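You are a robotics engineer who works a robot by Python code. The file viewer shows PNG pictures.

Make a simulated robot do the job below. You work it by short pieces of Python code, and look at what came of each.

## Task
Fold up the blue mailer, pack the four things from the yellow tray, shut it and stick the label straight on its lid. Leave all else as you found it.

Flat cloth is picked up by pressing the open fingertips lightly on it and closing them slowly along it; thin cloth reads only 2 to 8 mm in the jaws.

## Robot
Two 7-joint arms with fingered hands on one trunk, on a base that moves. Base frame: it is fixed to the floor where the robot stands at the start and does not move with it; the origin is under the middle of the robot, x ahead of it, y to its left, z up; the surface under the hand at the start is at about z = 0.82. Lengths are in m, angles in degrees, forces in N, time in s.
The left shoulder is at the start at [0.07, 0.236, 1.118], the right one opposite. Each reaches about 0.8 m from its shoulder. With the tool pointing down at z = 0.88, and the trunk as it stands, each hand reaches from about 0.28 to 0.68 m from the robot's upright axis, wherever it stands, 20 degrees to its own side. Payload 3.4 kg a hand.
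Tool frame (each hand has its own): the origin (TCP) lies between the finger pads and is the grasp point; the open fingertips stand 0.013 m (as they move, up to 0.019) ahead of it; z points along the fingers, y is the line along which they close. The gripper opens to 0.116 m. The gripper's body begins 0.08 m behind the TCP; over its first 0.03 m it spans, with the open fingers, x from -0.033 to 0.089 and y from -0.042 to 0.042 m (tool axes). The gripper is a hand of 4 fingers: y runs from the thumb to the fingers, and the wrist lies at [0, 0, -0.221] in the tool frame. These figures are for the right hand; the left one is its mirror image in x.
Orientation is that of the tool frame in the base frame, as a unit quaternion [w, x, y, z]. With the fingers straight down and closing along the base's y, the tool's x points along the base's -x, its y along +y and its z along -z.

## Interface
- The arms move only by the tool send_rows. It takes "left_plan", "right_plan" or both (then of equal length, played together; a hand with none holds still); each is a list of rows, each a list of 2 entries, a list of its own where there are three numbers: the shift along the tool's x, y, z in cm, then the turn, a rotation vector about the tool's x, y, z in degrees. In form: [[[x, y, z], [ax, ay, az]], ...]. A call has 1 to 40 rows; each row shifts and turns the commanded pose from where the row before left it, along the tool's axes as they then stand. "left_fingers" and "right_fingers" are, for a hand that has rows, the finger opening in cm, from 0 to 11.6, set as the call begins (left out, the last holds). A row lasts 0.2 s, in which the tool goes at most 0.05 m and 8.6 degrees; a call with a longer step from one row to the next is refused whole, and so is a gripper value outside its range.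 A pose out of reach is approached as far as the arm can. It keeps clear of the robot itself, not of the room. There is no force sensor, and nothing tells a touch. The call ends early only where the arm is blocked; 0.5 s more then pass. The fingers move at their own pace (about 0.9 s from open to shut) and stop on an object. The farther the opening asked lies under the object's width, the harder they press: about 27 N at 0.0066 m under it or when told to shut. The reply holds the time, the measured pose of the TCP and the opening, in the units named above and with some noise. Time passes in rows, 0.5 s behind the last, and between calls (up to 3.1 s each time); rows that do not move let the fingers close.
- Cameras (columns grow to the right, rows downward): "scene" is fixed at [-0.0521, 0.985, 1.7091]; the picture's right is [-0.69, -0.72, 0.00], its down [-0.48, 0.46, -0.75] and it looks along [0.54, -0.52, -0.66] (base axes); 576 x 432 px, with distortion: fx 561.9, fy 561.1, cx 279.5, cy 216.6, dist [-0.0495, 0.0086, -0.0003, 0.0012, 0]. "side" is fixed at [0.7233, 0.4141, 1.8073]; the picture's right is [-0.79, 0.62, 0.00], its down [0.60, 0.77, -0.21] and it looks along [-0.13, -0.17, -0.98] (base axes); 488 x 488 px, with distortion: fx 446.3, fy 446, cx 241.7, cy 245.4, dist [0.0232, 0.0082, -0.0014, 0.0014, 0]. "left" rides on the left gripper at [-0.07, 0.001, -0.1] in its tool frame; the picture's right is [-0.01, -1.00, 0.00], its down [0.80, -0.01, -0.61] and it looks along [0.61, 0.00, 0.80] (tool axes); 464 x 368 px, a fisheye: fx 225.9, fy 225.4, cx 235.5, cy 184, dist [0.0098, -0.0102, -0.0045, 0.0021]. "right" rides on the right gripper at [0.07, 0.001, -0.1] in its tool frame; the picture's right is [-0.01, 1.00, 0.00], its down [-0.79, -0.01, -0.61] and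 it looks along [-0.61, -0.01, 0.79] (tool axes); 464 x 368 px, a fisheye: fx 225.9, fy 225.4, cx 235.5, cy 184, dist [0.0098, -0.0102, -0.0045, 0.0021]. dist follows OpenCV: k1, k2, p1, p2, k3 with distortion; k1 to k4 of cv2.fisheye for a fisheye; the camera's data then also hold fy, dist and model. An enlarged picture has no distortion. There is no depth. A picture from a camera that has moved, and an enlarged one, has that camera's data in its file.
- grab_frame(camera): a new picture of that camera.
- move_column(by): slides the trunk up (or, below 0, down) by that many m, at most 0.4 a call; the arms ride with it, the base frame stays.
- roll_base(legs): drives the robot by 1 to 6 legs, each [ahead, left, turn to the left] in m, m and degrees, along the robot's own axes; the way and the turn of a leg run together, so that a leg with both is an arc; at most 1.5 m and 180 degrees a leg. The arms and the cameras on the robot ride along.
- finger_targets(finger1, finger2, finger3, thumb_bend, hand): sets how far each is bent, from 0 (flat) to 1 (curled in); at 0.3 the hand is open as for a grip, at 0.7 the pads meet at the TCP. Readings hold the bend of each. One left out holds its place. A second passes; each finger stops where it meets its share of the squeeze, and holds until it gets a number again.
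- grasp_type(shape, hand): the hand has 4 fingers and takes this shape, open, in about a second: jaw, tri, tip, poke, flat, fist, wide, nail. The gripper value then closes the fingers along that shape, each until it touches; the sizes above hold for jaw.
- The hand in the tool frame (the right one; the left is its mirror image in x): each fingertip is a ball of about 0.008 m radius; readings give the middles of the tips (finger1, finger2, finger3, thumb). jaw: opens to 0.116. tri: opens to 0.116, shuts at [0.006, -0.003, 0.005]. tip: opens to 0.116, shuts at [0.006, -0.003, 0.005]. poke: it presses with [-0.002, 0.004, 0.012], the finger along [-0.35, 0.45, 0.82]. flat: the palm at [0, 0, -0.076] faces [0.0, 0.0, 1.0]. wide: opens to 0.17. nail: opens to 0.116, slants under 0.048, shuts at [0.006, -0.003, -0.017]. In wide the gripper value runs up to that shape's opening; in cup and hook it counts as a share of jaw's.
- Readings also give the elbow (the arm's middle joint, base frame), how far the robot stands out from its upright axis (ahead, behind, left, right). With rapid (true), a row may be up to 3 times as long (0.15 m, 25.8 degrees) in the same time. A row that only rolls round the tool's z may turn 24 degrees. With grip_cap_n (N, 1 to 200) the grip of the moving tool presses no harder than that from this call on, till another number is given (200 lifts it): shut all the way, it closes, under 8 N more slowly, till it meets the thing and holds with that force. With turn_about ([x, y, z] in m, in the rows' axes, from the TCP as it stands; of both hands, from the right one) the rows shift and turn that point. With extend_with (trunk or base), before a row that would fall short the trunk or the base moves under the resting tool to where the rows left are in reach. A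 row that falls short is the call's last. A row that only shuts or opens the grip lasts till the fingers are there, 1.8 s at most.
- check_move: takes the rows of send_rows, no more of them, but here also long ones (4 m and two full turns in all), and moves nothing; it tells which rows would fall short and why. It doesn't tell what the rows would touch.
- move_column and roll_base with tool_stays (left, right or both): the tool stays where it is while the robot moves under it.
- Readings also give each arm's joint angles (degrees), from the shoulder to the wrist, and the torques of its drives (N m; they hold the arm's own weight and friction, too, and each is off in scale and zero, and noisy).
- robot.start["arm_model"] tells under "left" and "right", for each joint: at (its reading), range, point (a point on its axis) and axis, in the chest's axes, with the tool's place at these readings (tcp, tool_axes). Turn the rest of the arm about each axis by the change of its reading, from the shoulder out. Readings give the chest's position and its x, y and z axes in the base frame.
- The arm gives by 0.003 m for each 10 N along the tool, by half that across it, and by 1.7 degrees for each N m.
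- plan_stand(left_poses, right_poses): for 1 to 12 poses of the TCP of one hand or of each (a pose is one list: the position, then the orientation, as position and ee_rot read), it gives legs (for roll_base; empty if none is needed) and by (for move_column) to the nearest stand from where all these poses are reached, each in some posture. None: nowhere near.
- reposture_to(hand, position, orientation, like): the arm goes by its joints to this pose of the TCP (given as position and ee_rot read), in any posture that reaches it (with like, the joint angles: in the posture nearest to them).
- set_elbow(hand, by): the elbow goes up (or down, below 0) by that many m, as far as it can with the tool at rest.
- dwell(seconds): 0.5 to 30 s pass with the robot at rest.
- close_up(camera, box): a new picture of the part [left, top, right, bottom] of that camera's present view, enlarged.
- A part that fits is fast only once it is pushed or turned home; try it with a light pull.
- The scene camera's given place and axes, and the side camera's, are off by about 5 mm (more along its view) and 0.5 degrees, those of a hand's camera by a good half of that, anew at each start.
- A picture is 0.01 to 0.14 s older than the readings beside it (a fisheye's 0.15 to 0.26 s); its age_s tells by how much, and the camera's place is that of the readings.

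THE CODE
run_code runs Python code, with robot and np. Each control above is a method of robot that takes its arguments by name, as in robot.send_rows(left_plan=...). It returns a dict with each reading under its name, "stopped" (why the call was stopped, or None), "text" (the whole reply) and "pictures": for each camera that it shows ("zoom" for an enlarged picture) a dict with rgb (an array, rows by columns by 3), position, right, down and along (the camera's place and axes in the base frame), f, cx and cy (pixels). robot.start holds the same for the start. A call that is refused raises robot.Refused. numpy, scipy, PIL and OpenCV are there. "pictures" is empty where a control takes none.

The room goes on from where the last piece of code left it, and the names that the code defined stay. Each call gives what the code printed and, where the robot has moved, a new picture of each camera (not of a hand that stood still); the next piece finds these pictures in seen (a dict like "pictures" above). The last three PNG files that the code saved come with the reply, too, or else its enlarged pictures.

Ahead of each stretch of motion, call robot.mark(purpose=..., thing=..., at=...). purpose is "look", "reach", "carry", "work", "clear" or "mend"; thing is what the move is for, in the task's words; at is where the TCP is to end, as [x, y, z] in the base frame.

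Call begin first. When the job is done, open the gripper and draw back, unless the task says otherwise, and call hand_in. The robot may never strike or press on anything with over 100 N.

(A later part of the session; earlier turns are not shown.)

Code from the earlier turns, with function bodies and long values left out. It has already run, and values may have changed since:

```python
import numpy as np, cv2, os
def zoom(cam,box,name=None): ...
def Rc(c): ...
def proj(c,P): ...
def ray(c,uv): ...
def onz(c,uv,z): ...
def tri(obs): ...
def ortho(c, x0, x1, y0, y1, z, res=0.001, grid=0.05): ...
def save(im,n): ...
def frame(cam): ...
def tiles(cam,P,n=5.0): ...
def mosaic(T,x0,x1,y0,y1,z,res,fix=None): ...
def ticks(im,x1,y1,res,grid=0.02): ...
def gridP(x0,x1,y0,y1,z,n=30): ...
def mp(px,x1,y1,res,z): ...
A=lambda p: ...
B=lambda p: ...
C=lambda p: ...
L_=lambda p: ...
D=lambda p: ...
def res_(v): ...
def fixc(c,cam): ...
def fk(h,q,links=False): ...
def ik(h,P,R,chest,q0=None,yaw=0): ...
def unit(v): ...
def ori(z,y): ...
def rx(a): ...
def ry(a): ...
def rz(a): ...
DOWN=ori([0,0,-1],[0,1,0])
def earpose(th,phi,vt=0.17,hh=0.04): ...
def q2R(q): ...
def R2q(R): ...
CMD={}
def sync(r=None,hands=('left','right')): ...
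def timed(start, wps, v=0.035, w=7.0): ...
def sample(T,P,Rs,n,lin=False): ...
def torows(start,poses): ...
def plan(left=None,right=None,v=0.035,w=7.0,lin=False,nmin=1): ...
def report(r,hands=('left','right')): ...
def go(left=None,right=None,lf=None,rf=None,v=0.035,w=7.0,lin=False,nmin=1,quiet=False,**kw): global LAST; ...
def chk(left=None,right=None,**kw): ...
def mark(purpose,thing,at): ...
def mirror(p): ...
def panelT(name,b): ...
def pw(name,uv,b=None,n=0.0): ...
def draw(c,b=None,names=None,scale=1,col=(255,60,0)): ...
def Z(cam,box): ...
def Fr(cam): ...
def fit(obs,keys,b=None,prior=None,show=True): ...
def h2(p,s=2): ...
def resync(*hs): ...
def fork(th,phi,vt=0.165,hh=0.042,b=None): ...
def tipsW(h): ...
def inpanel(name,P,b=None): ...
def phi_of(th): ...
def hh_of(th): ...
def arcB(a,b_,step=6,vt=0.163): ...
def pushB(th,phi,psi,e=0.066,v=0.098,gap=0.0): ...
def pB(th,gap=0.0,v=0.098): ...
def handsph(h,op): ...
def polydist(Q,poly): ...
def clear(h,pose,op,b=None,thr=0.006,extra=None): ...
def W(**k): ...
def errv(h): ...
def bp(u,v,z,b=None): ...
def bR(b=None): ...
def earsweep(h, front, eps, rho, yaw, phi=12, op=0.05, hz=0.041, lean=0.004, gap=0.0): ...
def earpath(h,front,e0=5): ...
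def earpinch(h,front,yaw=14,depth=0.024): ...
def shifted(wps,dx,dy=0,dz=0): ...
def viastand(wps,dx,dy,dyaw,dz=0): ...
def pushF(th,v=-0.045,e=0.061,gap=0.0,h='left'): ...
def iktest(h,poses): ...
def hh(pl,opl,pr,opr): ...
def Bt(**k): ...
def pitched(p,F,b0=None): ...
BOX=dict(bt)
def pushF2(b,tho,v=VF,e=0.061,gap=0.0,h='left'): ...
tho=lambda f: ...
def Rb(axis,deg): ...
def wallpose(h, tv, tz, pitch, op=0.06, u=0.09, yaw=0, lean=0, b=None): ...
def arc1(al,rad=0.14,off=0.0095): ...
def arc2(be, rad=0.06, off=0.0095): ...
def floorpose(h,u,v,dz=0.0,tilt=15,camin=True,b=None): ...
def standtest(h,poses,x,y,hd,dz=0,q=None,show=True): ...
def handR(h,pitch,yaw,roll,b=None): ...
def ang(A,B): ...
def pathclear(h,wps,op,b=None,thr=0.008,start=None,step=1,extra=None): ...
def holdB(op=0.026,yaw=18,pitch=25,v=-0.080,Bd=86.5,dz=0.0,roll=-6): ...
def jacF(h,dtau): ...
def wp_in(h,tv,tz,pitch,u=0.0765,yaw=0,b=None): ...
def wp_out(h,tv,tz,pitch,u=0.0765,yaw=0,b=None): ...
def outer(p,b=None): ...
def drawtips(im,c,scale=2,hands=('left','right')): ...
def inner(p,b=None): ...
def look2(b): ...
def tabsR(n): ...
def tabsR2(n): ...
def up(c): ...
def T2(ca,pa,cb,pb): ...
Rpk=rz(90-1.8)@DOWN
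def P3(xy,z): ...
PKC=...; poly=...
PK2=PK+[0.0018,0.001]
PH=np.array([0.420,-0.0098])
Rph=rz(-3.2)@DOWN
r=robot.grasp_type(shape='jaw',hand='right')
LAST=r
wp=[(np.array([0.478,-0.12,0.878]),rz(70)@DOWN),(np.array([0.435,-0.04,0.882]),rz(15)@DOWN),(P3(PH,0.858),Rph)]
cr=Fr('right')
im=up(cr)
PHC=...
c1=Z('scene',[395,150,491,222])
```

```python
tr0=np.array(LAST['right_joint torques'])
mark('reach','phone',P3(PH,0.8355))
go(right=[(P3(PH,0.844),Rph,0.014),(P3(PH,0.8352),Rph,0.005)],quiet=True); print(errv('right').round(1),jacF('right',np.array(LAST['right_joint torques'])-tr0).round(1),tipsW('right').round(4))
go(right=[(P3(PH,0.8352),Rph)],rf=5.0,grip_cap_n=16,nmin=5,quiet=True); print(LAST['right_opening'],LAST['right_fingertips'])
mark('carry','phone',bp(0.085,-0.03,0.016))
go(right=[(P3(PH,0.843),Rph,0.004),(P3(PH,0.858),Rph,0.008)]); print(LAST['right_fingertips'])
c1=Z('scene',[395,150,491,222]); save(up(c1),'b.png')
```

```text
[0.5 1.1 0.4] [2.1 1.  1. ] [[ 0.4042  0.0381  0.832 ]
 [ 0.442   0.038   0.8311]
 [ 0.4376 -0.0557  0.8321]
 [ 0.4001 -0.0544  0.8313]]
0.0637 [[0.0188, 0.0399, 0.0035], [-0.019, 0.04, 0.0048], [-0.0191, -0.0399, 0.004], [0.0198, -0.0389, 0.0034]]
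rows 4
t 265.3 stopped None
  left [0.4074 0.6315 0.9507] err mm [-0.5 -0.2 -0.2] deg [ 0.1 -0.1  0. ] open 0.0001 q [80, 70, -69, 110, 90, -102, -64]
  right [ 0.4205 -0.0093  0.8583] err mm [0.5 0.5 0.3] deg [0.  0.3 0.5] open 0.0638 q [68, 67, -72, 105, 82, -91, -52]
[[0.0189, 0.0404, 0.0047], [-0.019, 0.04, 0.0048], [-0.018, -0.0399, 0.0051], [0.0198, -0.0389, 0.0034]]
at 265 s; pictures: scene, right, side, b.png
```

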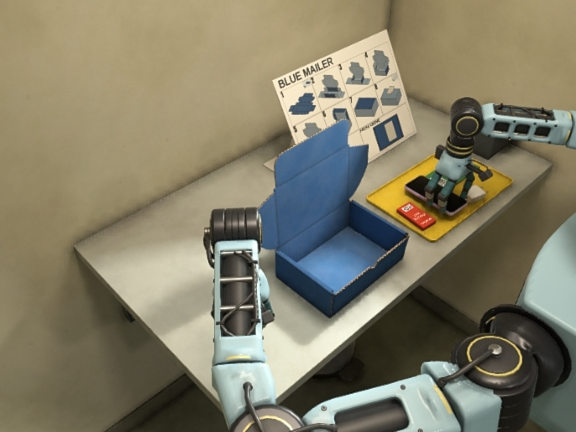

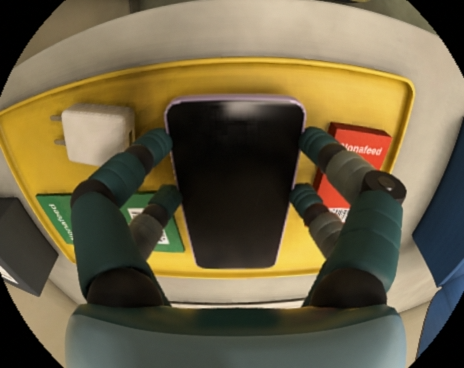

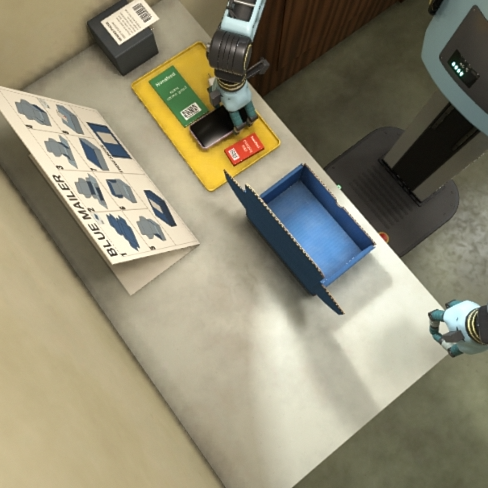

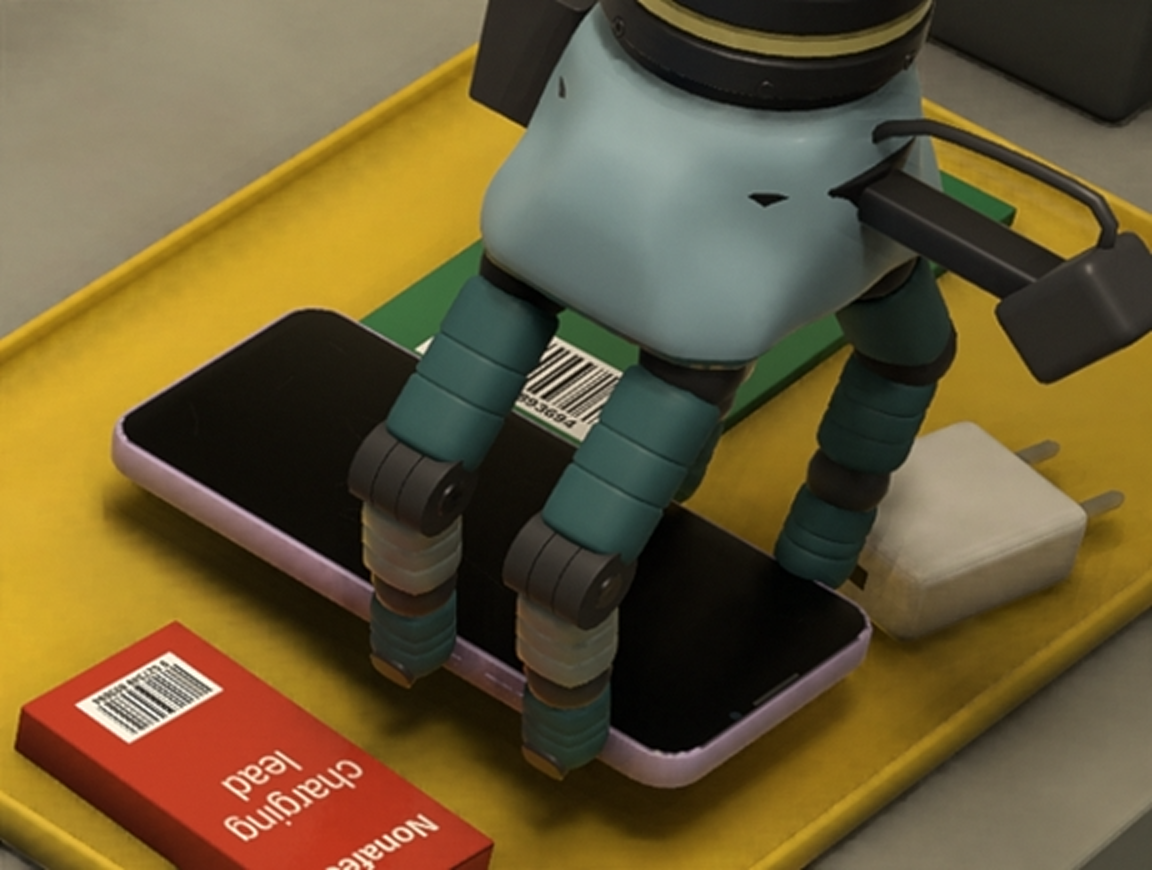

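```python
a=Z('right',[150,80,330,280]); r=robot.dwell(seconds=0.5); LAST=r; b_=Z('right',[150,80,330,280])
save(np.hstack([a['rgb'],b_['rgb']]),'a.png'); print(r['right_opening'])
z1=Z('side',[235,150,385,300]); save(draw(z1,BOX,['base','F','B','OL','OR','SL','SR','lid','T'],scale=2),'b.png')
```

```text
0.0638
at 266 s; pictures: scene, side, a.png, b.png
```

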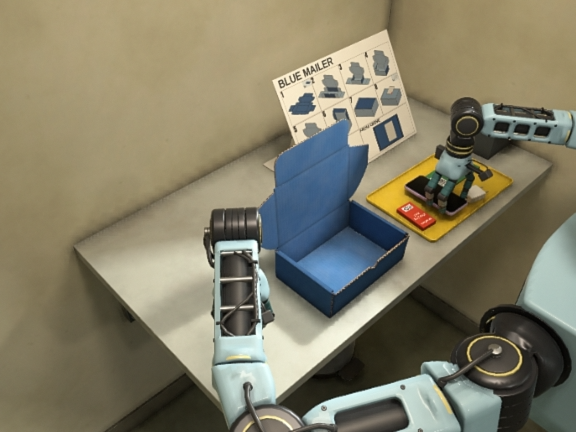

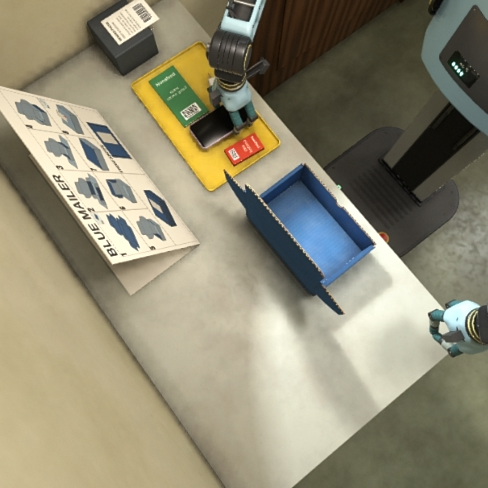

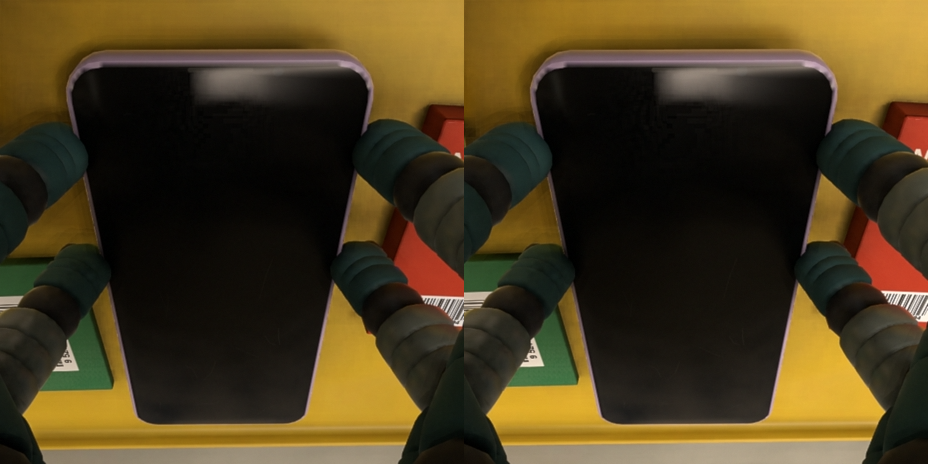

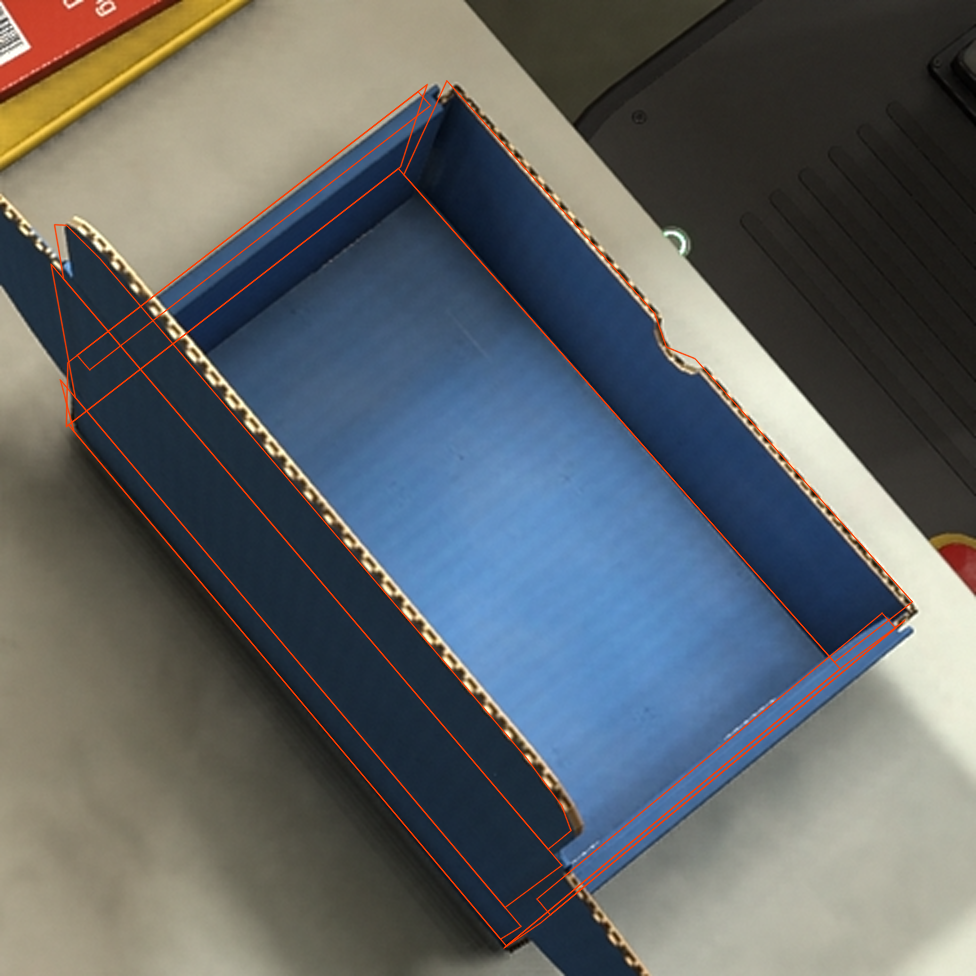

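```python
BOX.update(y=BOX['y']+0.0025,x=BOX['x']-0.0005,lid=1.5)
Rb90=rz(90+BOX['yaw'])@DOWN
tgt=bp(0.085,-0.028,0.013)
wp=[(np.array([0.421,0.005,0.905]),rz(10)@DOWN),(np.array([0.435,0.10,0.94]),rz(60)@DOWN),(bp(0.082,-0.075,0.118),rz(88)@DOWN),(bp(0.085,-0.03,0.095),Rb90),(bp(0.085,-0.028,0.03),Rb90,0.025),(tgt,Rb90,0.006)]
pathclear('right',wp,0.076); r=chk(right=wp,v=0.03)
if 'every row' in r['text']:
    mark('carry','phone',tgt); go(right=wp,v=0.03)
    print(inpanel('base',tipsW('right')).round(4))
    c1=Z('scene',[270,200,410,305]); save(up(c1),'b.png')
```

```text
right 18 [ 0.085 -0.028  0.022] ['base/f1tip 8']
right 19 [ 0.085 -0.028  0.015] ['base/f1tip 1', 'table/f1tip 4']
right 20 [ 0.085 -0.028  0.013] ['base/f1tip -1', 'B/thkn 8', 'table/f1tip 1']
21 every row is in reach
right fingertips at the last pose, as now bent (base frame): [[0.432, 0.267, 0.83], [0.431, 0.305, 0.83], [0.511, 0.307, 0.83], [0.512, 0.269, 0.831]]
rows 21
t 270.3 stopped None
  left [0.4072 0.6314 0.9495] err mm [-0.7 -0.3 -1.4] deg [0. 0. 0.] open 0.0001 q [80, 70, -69, 110, 90, -102, -64]
  right [0.4736 0.2877 0.8367] err mm [2.5 1.2 2.2] deg [ 0.2 -0.1  0.2] open 0.0637 q [76, 15, -82, 78, 76, -91, -120]
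[[ 0.0472 -0.0459  0.0104]
 [ 0.0475 -0.008   0.0104]
 [ 0.1274 -0.0087  0.0102]
 [ 0.1265 -0.0465  0.0118]]
at 270 s; pictures: scene, right, side, b.png
```

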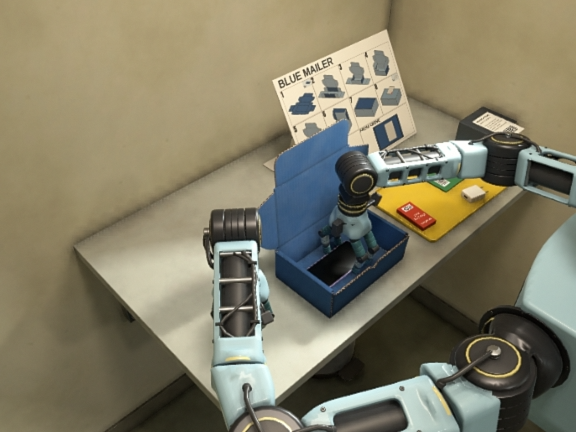

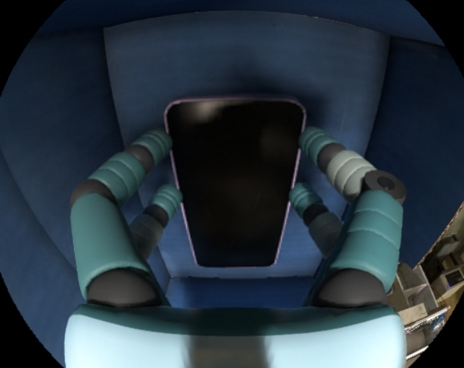

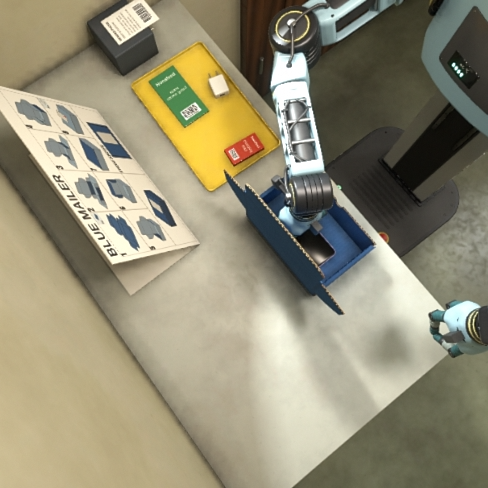

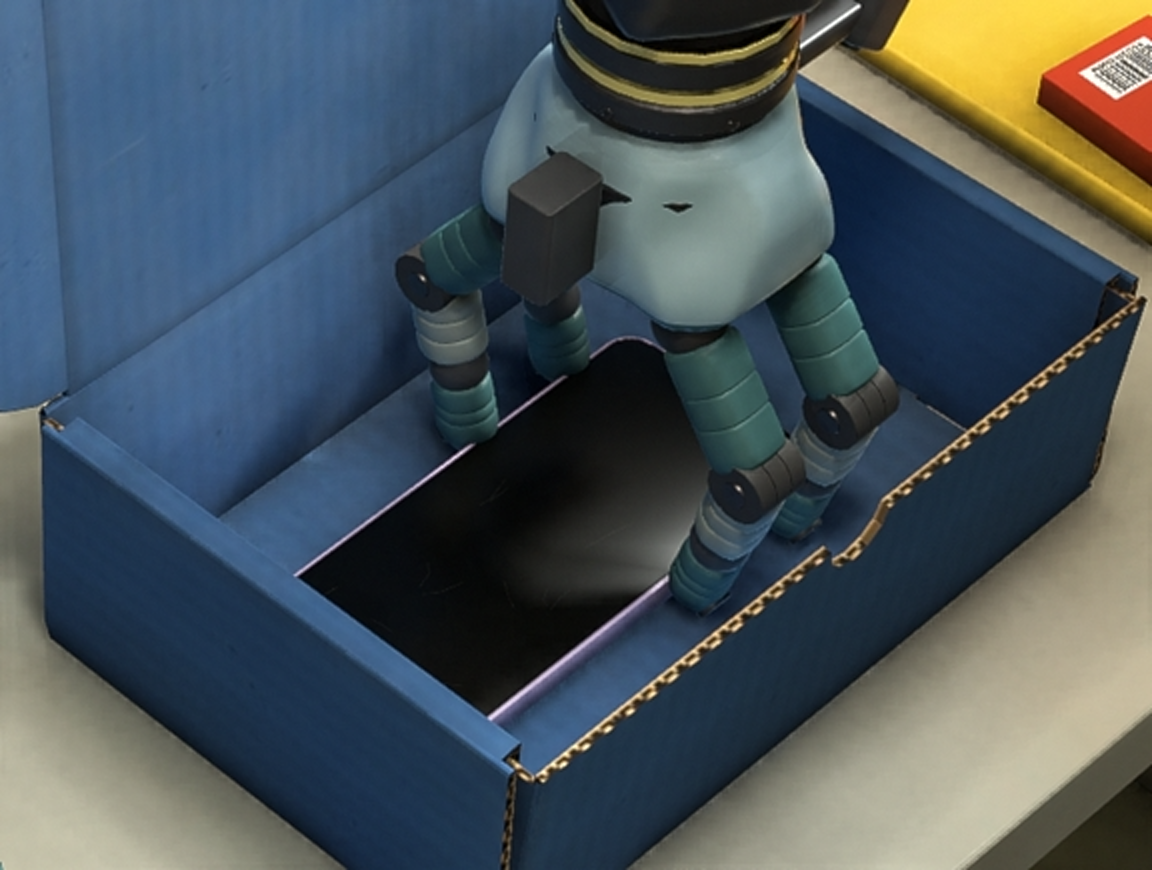

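```python
p0,R0=CMD['right']; Rpl=rz(-1.8)@DOWN
mark('clear','phone',bp(0.08,-0.05,0.11))
go(right=[(p0+[0,0,0.002],R0)],rf=7.7,grip_cap_n=200,nmin=2,quiet=True)
go(right=[(p0+[-0.002,0,0.05],R0),(bp(0.078,-0.045,0.108),R0)],quiet=True)
mark('reach','spare screen guard',P3(PK2,0.84))
wp=[(np.array([0.462,0.13,0.94]),rz(55)@DOWN),(np.array([0.48,-0.06,0.905]),rz(10)@DOWN),(P3(PK2+[-0.001,0.001],0.856),Rpl)]
go(right=wp,rf=11.6); print(LAST['right_fingertips'])
cr=Fr('right'); save(poly(up(cr),cr,PKC),'c.png'); c1=Z('scene',[410,135,506,207]); save(drawtips(up(c1),c1),'b.png')
```

```text
rows 15
t 277.4 stopped None
  left [0.4079 0.6301 0.9497] err mm [ 0.  -1.6 -1.2] deg [ 0.1 -0.1  0. ] open 0.0001 q [80, 70, -69, 110, 90, -102, -64]
  right [ 0.4863 -0.1362  0.8574] err mm [1.  1.2 1.4] deg [ 0.3 -0.1 -0. ] open 0.1158 q [71, 62, -70, 72, 81, -90, -80]
[[0.0192, 0.0661, 0.0054], [-0.0193, 0.0667, 0.0047], [-0.0184, -0.0657, 0.0039], [0.0193, -0.0658, 0.0054]]
at 277 s; pictures: scene, right, side, c.png, b.png
```

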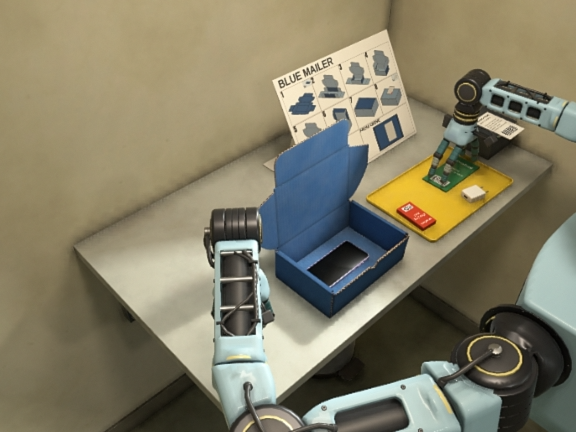

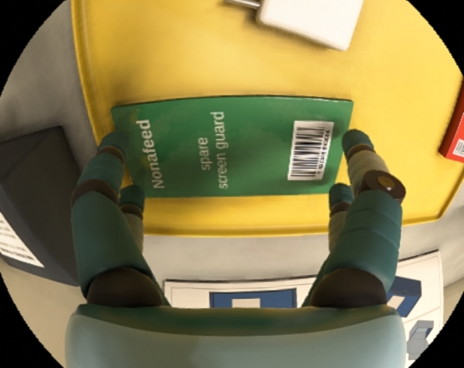

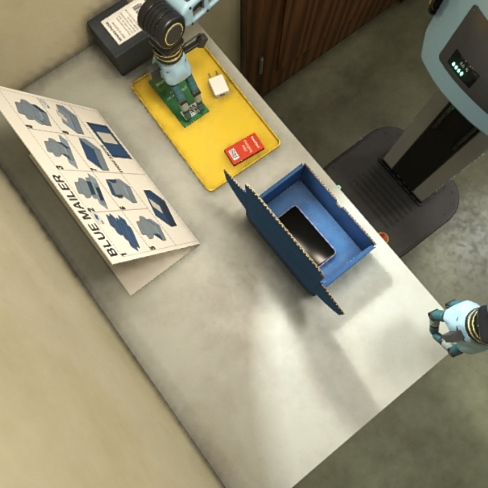

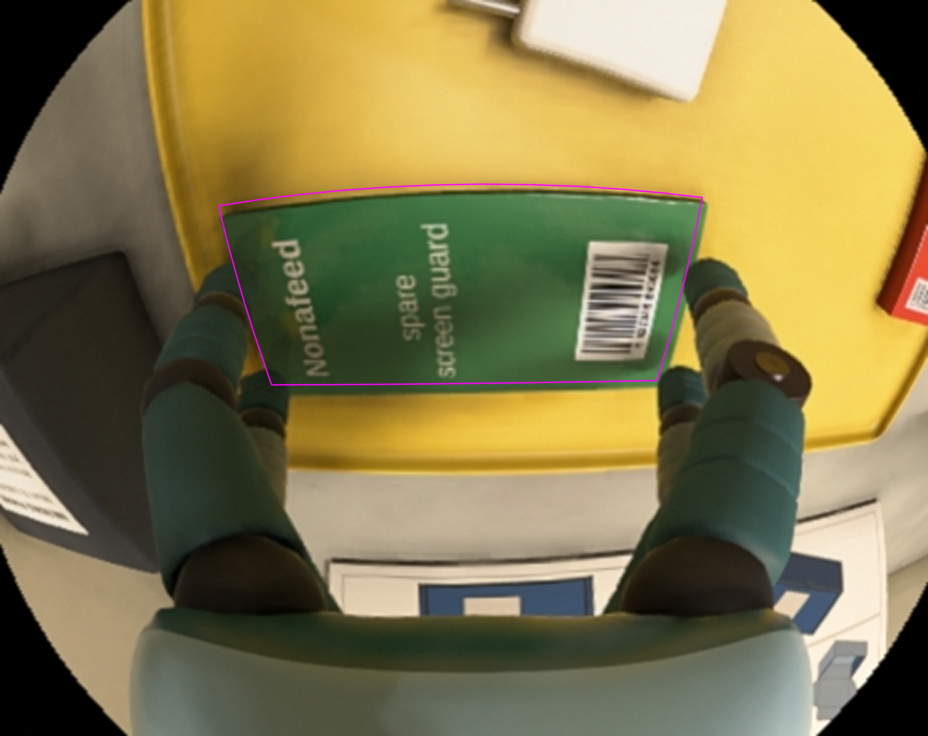

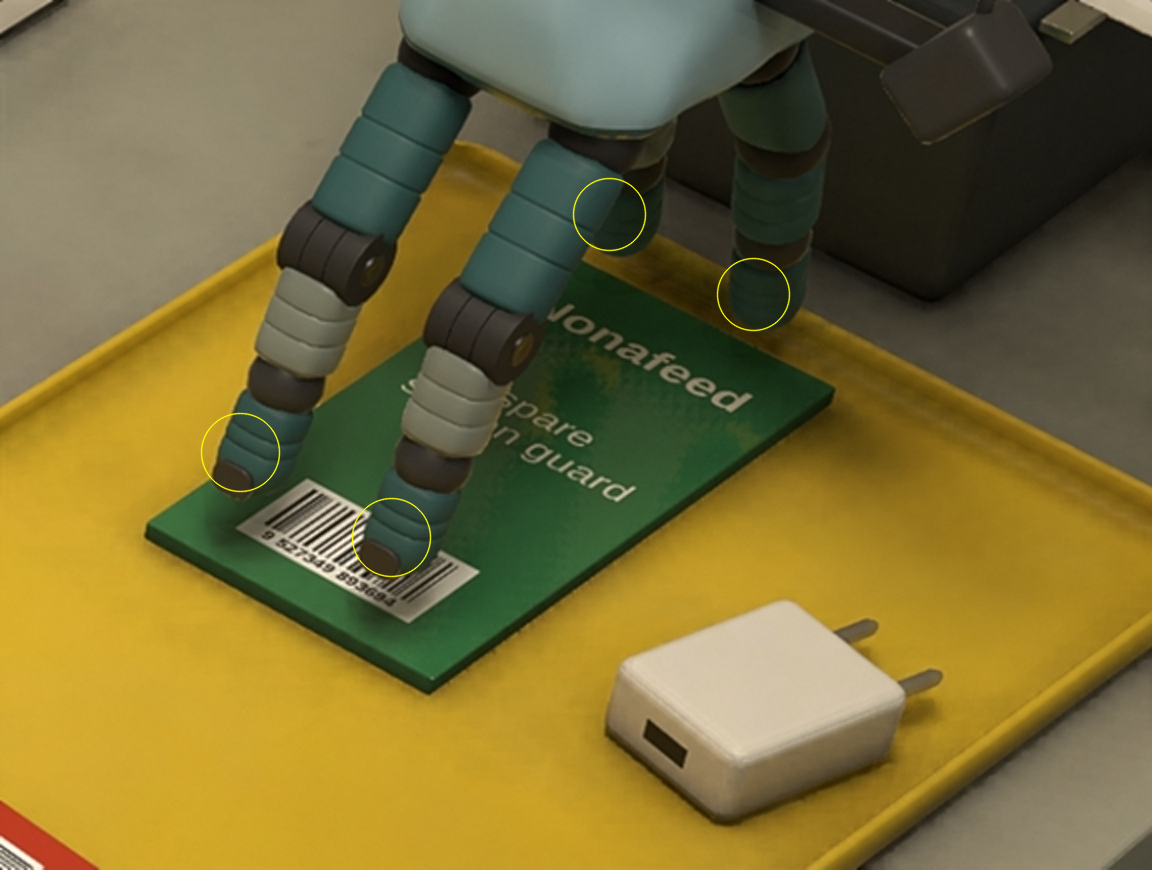

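```python
resync('right'); tr0=np.array(LAST['right_joint torques']); A=np.array([0.4875,-0.137])
mark('work','spare screen guard',P3(A+[0,0.03],0.839))
go(right=[(P3(A,0.845),Rpl,0.01),(P3(A,0.8385),Rpl,0.004)],quiet=True); print(errv('right').round(1),jacF('right',np.array(LAST['right_joint torques'])-tr0).round(1),tipsW('right').round(4))
go(right=[(P3(A+[0.001,0.03],0.8385),Rpl,0.006)],quiet=True); print(errv('right').round(1),jacF('right',np.array(LAST['right_joint torques'])-tr0).round(1),tipsW('right').round(4))
cr=Fr('right'); save(poly(up(cr),cr,PKC+[0.002,0.03,0]),'c.png'); s1=Z('side',[125,35,245,155]); save(poly(up(s1),s1,PKC+[0.002,0.03,0]),'b.png')
```

```text
[-1.1  0.5  1.3] [ 0.4 -0.6  8. ] [[ 0.4693 -0.0698  0.8346]
 [ 0.5078 -0.0704  0.8354]
 [ 0.5027 -0.2027  0.8357]
 [ 0.4659 -0.202   0.8352]]
[ 0.2 -1.1  2.3] [-0.2 -2.5  7.2] [[ 0.4723 -0.0408  0.8361]
 [ 0.5103 -0.0428  0.836 ]
 [ 0.5056 -0.1743  0.8353]
 [ 0.4675 -0.1737  0.8362]]
at 280 s; pictures: scene, right, side, c.png, b.png
```

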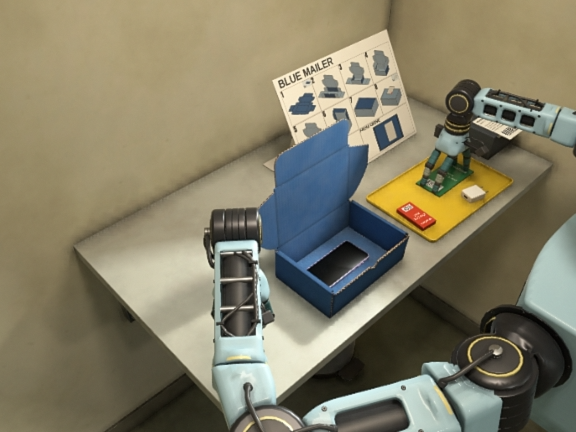

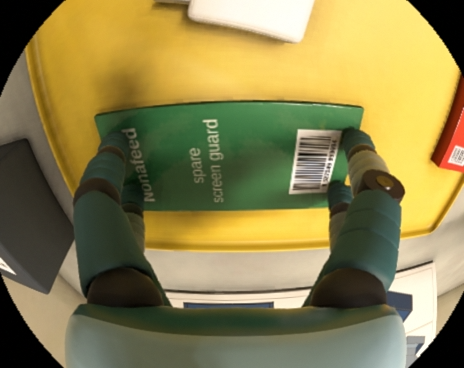

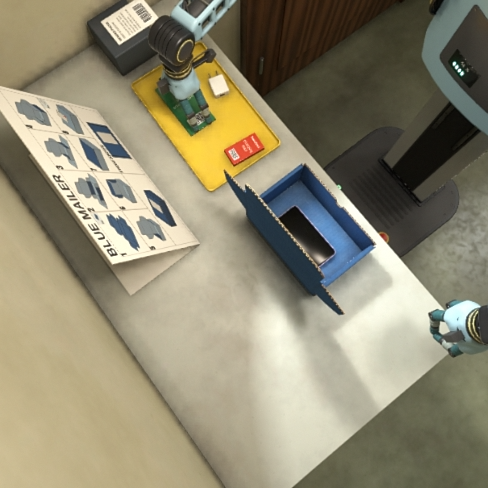

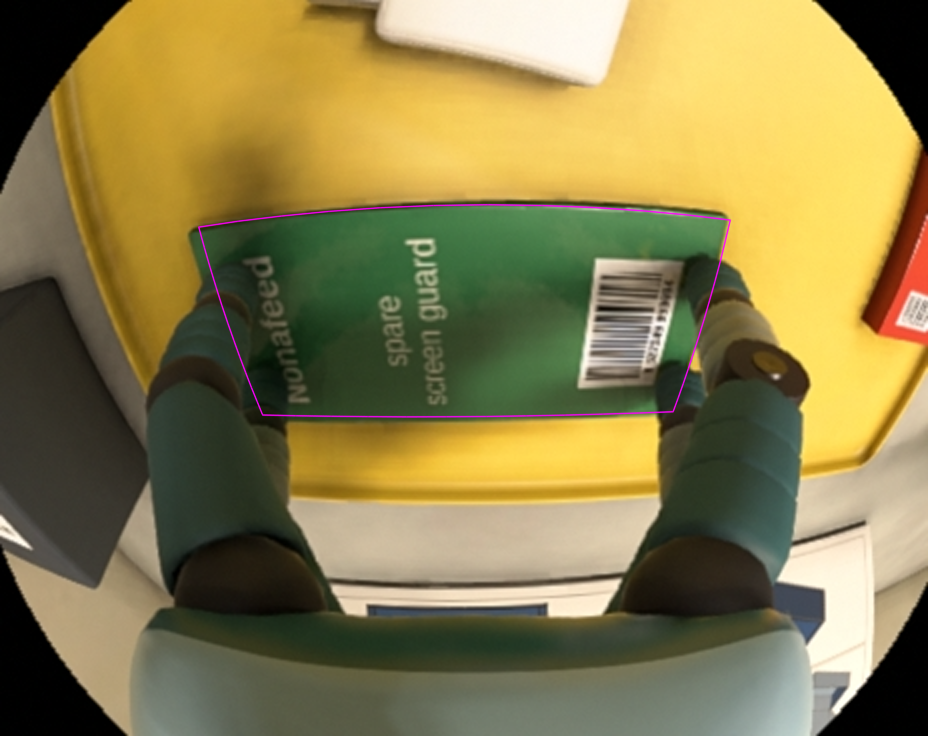

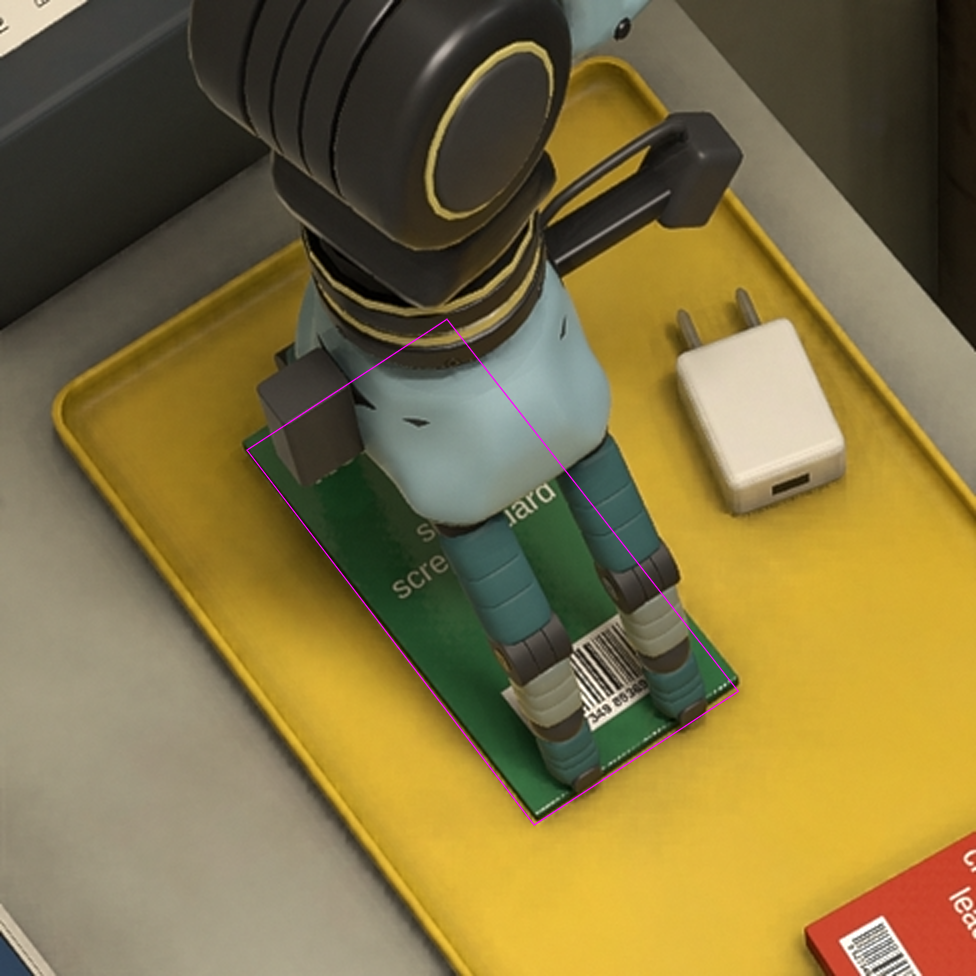

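```python
B2=np.array([0.488,-0.1108])
mark('reach','spare screen guard',P3(B2,0.822))
go(right=[(P3(B2,0.846),Rpl)],nmin=2,quiet=True)
r=robot.grasp_type(shape='wide',hand='right'); LAST=r; print(r['right_opening'],r['right_bend'],r['right_fingertips'],errv('right').round(1))
print(tipsW('right').round(4))
c1=Z('scene',[395,135,505,218]); save(drawtips(up(c1),c1),'b.png')
```

```text
0.1646 [0.0, 0.02, 0.0, 0.13] [[0.0183, 0.092, -0.0123], [-0.0187, 0.0901, -0.0104], [-0.0197, -0.0934, -0.0127], [0.019, -0.0917, -0.0107]] [-0.4 -1.2 -2.2]
[[ 0.4721 -0.0195  0.8563]
 [ 0.509  -0.0225  0.8544]
 [ 0.5045 -0.206   0.8563]
 [ 0.4659 -0.2031  0.8543]]
at 282 s; pictures: scene, right, side, b.png
```

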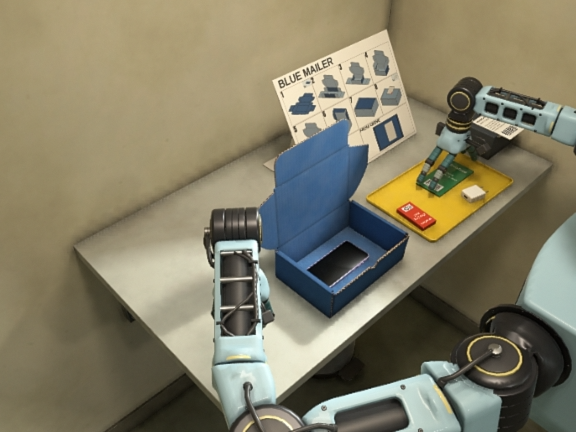

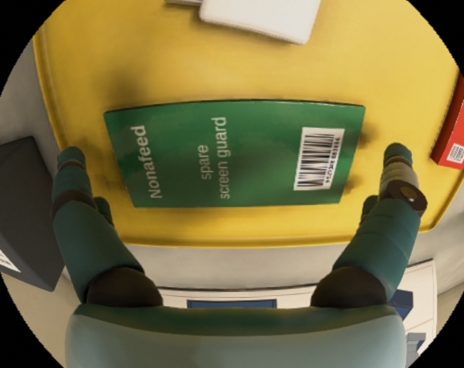

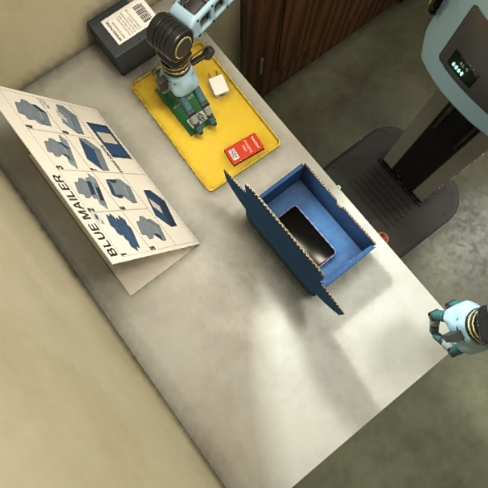

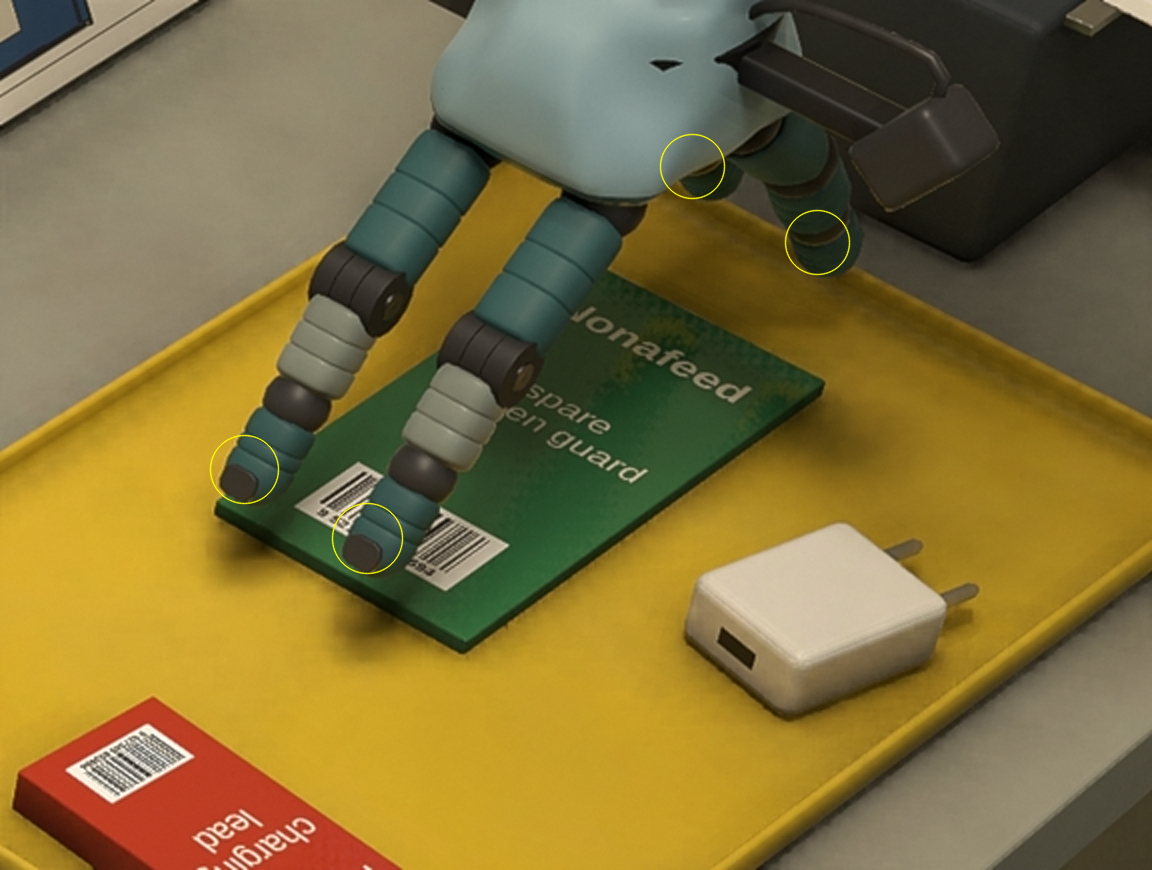

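```python
resync('right'); B2=np.array([0.4878,-0.1115])
mark('reach','spare screen guard',P3(B2,0.8245))
go(right=[(P3(B2,0.836),Rpl,0.003)],rf=15.7,quiet=True); print(LAST['right_opening'],LAST['right_fingertips']); tr0=np.array(LAST['right_joint torques'])
zt=np.mean([t[2] for t in LAST['right_fingertips']]); zc=0.8305+zt; print(zc)
go(right=[(P3(B2,zc),Rpl,0.004)],quiet=True); print(errv('right').round(1),jacF('right',np.array(LAST['right_joint torques'])-tr0).round(1),tipsW('right').round(4))
save(up(Fr('right')),'a.png')
go(right=[(P3(B2,zc),Rpl)],rf=13.0,grip_cap_n=18,nmin=6,quiet=True); print(LAST['right_opening'],LAST['right_fingertips'],errv('right').round(1),jacF('right',np.array(LAST['right_joint torques'])-tr0).round(1),tipsW('right').round(4))
c1=Z('scene',[405,145,501,217]); save(drawtips(up(c1),c1),'b.png')
```

```text
0.154 [[0.0188, 0.086, -0.0064], [-0.0188, 0.087, -0.0083], [-0.0182, -0.0862, -0.0079], [0.0193, -0.0851, -0.0067]]
0.823175
[-0.8  0.   1.2] [-1.7 -0.5  1. ] [[ 0.4708 -0.025   0.8308]
 [ 0.5084 -0.0251  0.8327]
 [ 0.5026 -0.1982  0.8323]
 [ 0.4652 -0.1971  0.8321]]
0.1527 [[0.0196, 0.082, -0.0054], [-0.0188, 0.0824, -0.0044], [-0.0188, -0.0826, -0.0048], [0.0186, -0.0834, -0.005]] [1.2 1.8 2.4] [-0.6 -0.7  4. ] [[ 0.4719 -0.0271  0.831 ]
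 [ 0.5103 -0.0279  0.83  ]
 [ 0.5053 -0.1928  0.8304]
 [ 0.4679 -0.1925  0.8306]]
at 286 s; pictures: scene, right, side, a.png, b.png
```

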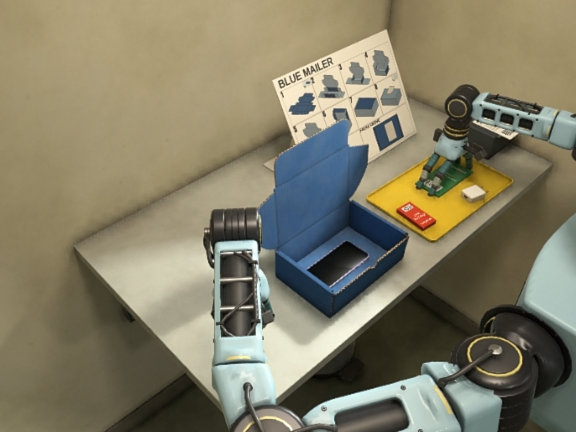

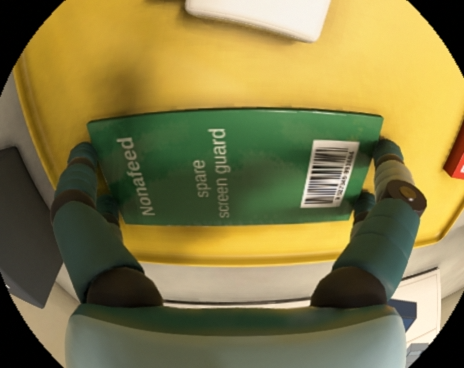

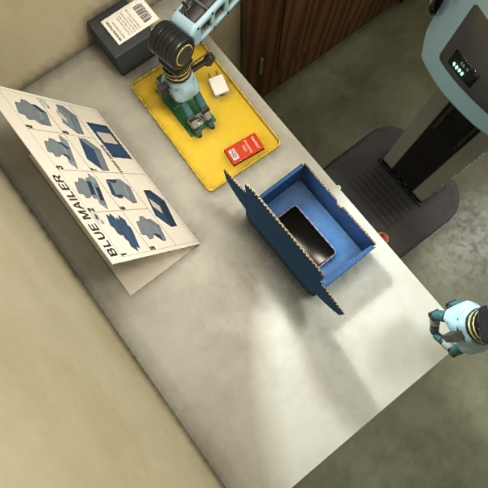

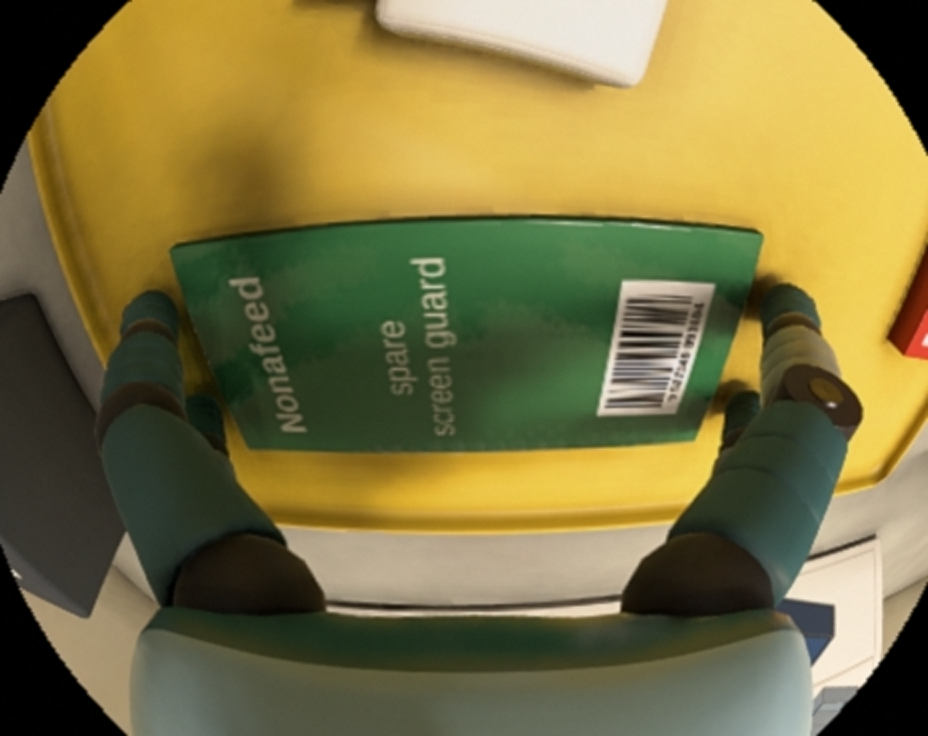

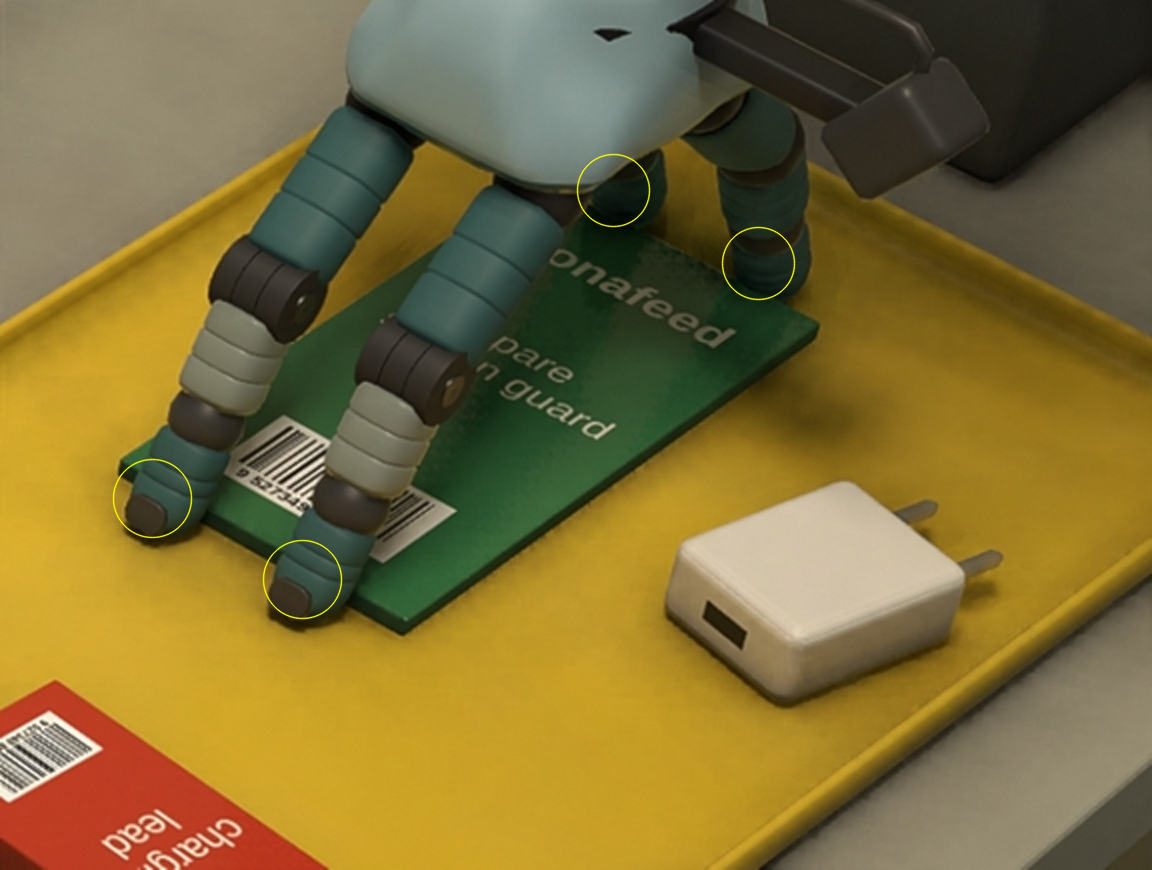

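```python
r=robot.dwell(seconds=0.7); LAST=r; print(LAST['right_opening'],LAST['right_fingertips'],errv('right').round(1),jacF('right',np.array(LAST['right_joint torques'])-tr0).round(1),tipsW('right').round(4))
mark('carry','spare screen guard',bp(0.085,0,0.015))
go(right=[(P3(B2,zc+0.009),Rpl,0.003),(P3(B2,zc+0.022),Rpl,0.007)],quiet=True); print(LAST['right_opening'],LAST['right_fingertips'])
c1=Z('scene',[405,140,501,212]); save(up(c1),'b.png')
```

```text
0.1527 [[0.0196, 0.082, -0.0054], [-0.0188, 0.0824, -0.0044], [-0.0188, -0.0826, -0.0048], [0.0186, -0.0834, -0.005]] [1.2 1.8 2.4] [-0.8 -0.   4.1] [[ 0.4719 -0.0271  0.831 ]
 [ 0.5103 -0.0279  0.83  ]
 [ 0.5053 -0.1928  0.8304]
 [ 0.4679 -0.1925  0.8306]]
0.1314 [[0.0189, 0.072, 0.0007], [-0.0192, 0.0731, 0.0007], [-0.0186, -0.072, 0.0008], [0.0192, -0.0731, -0.0003]]
at 288 s; pictures: scene, right, side, b.png
```

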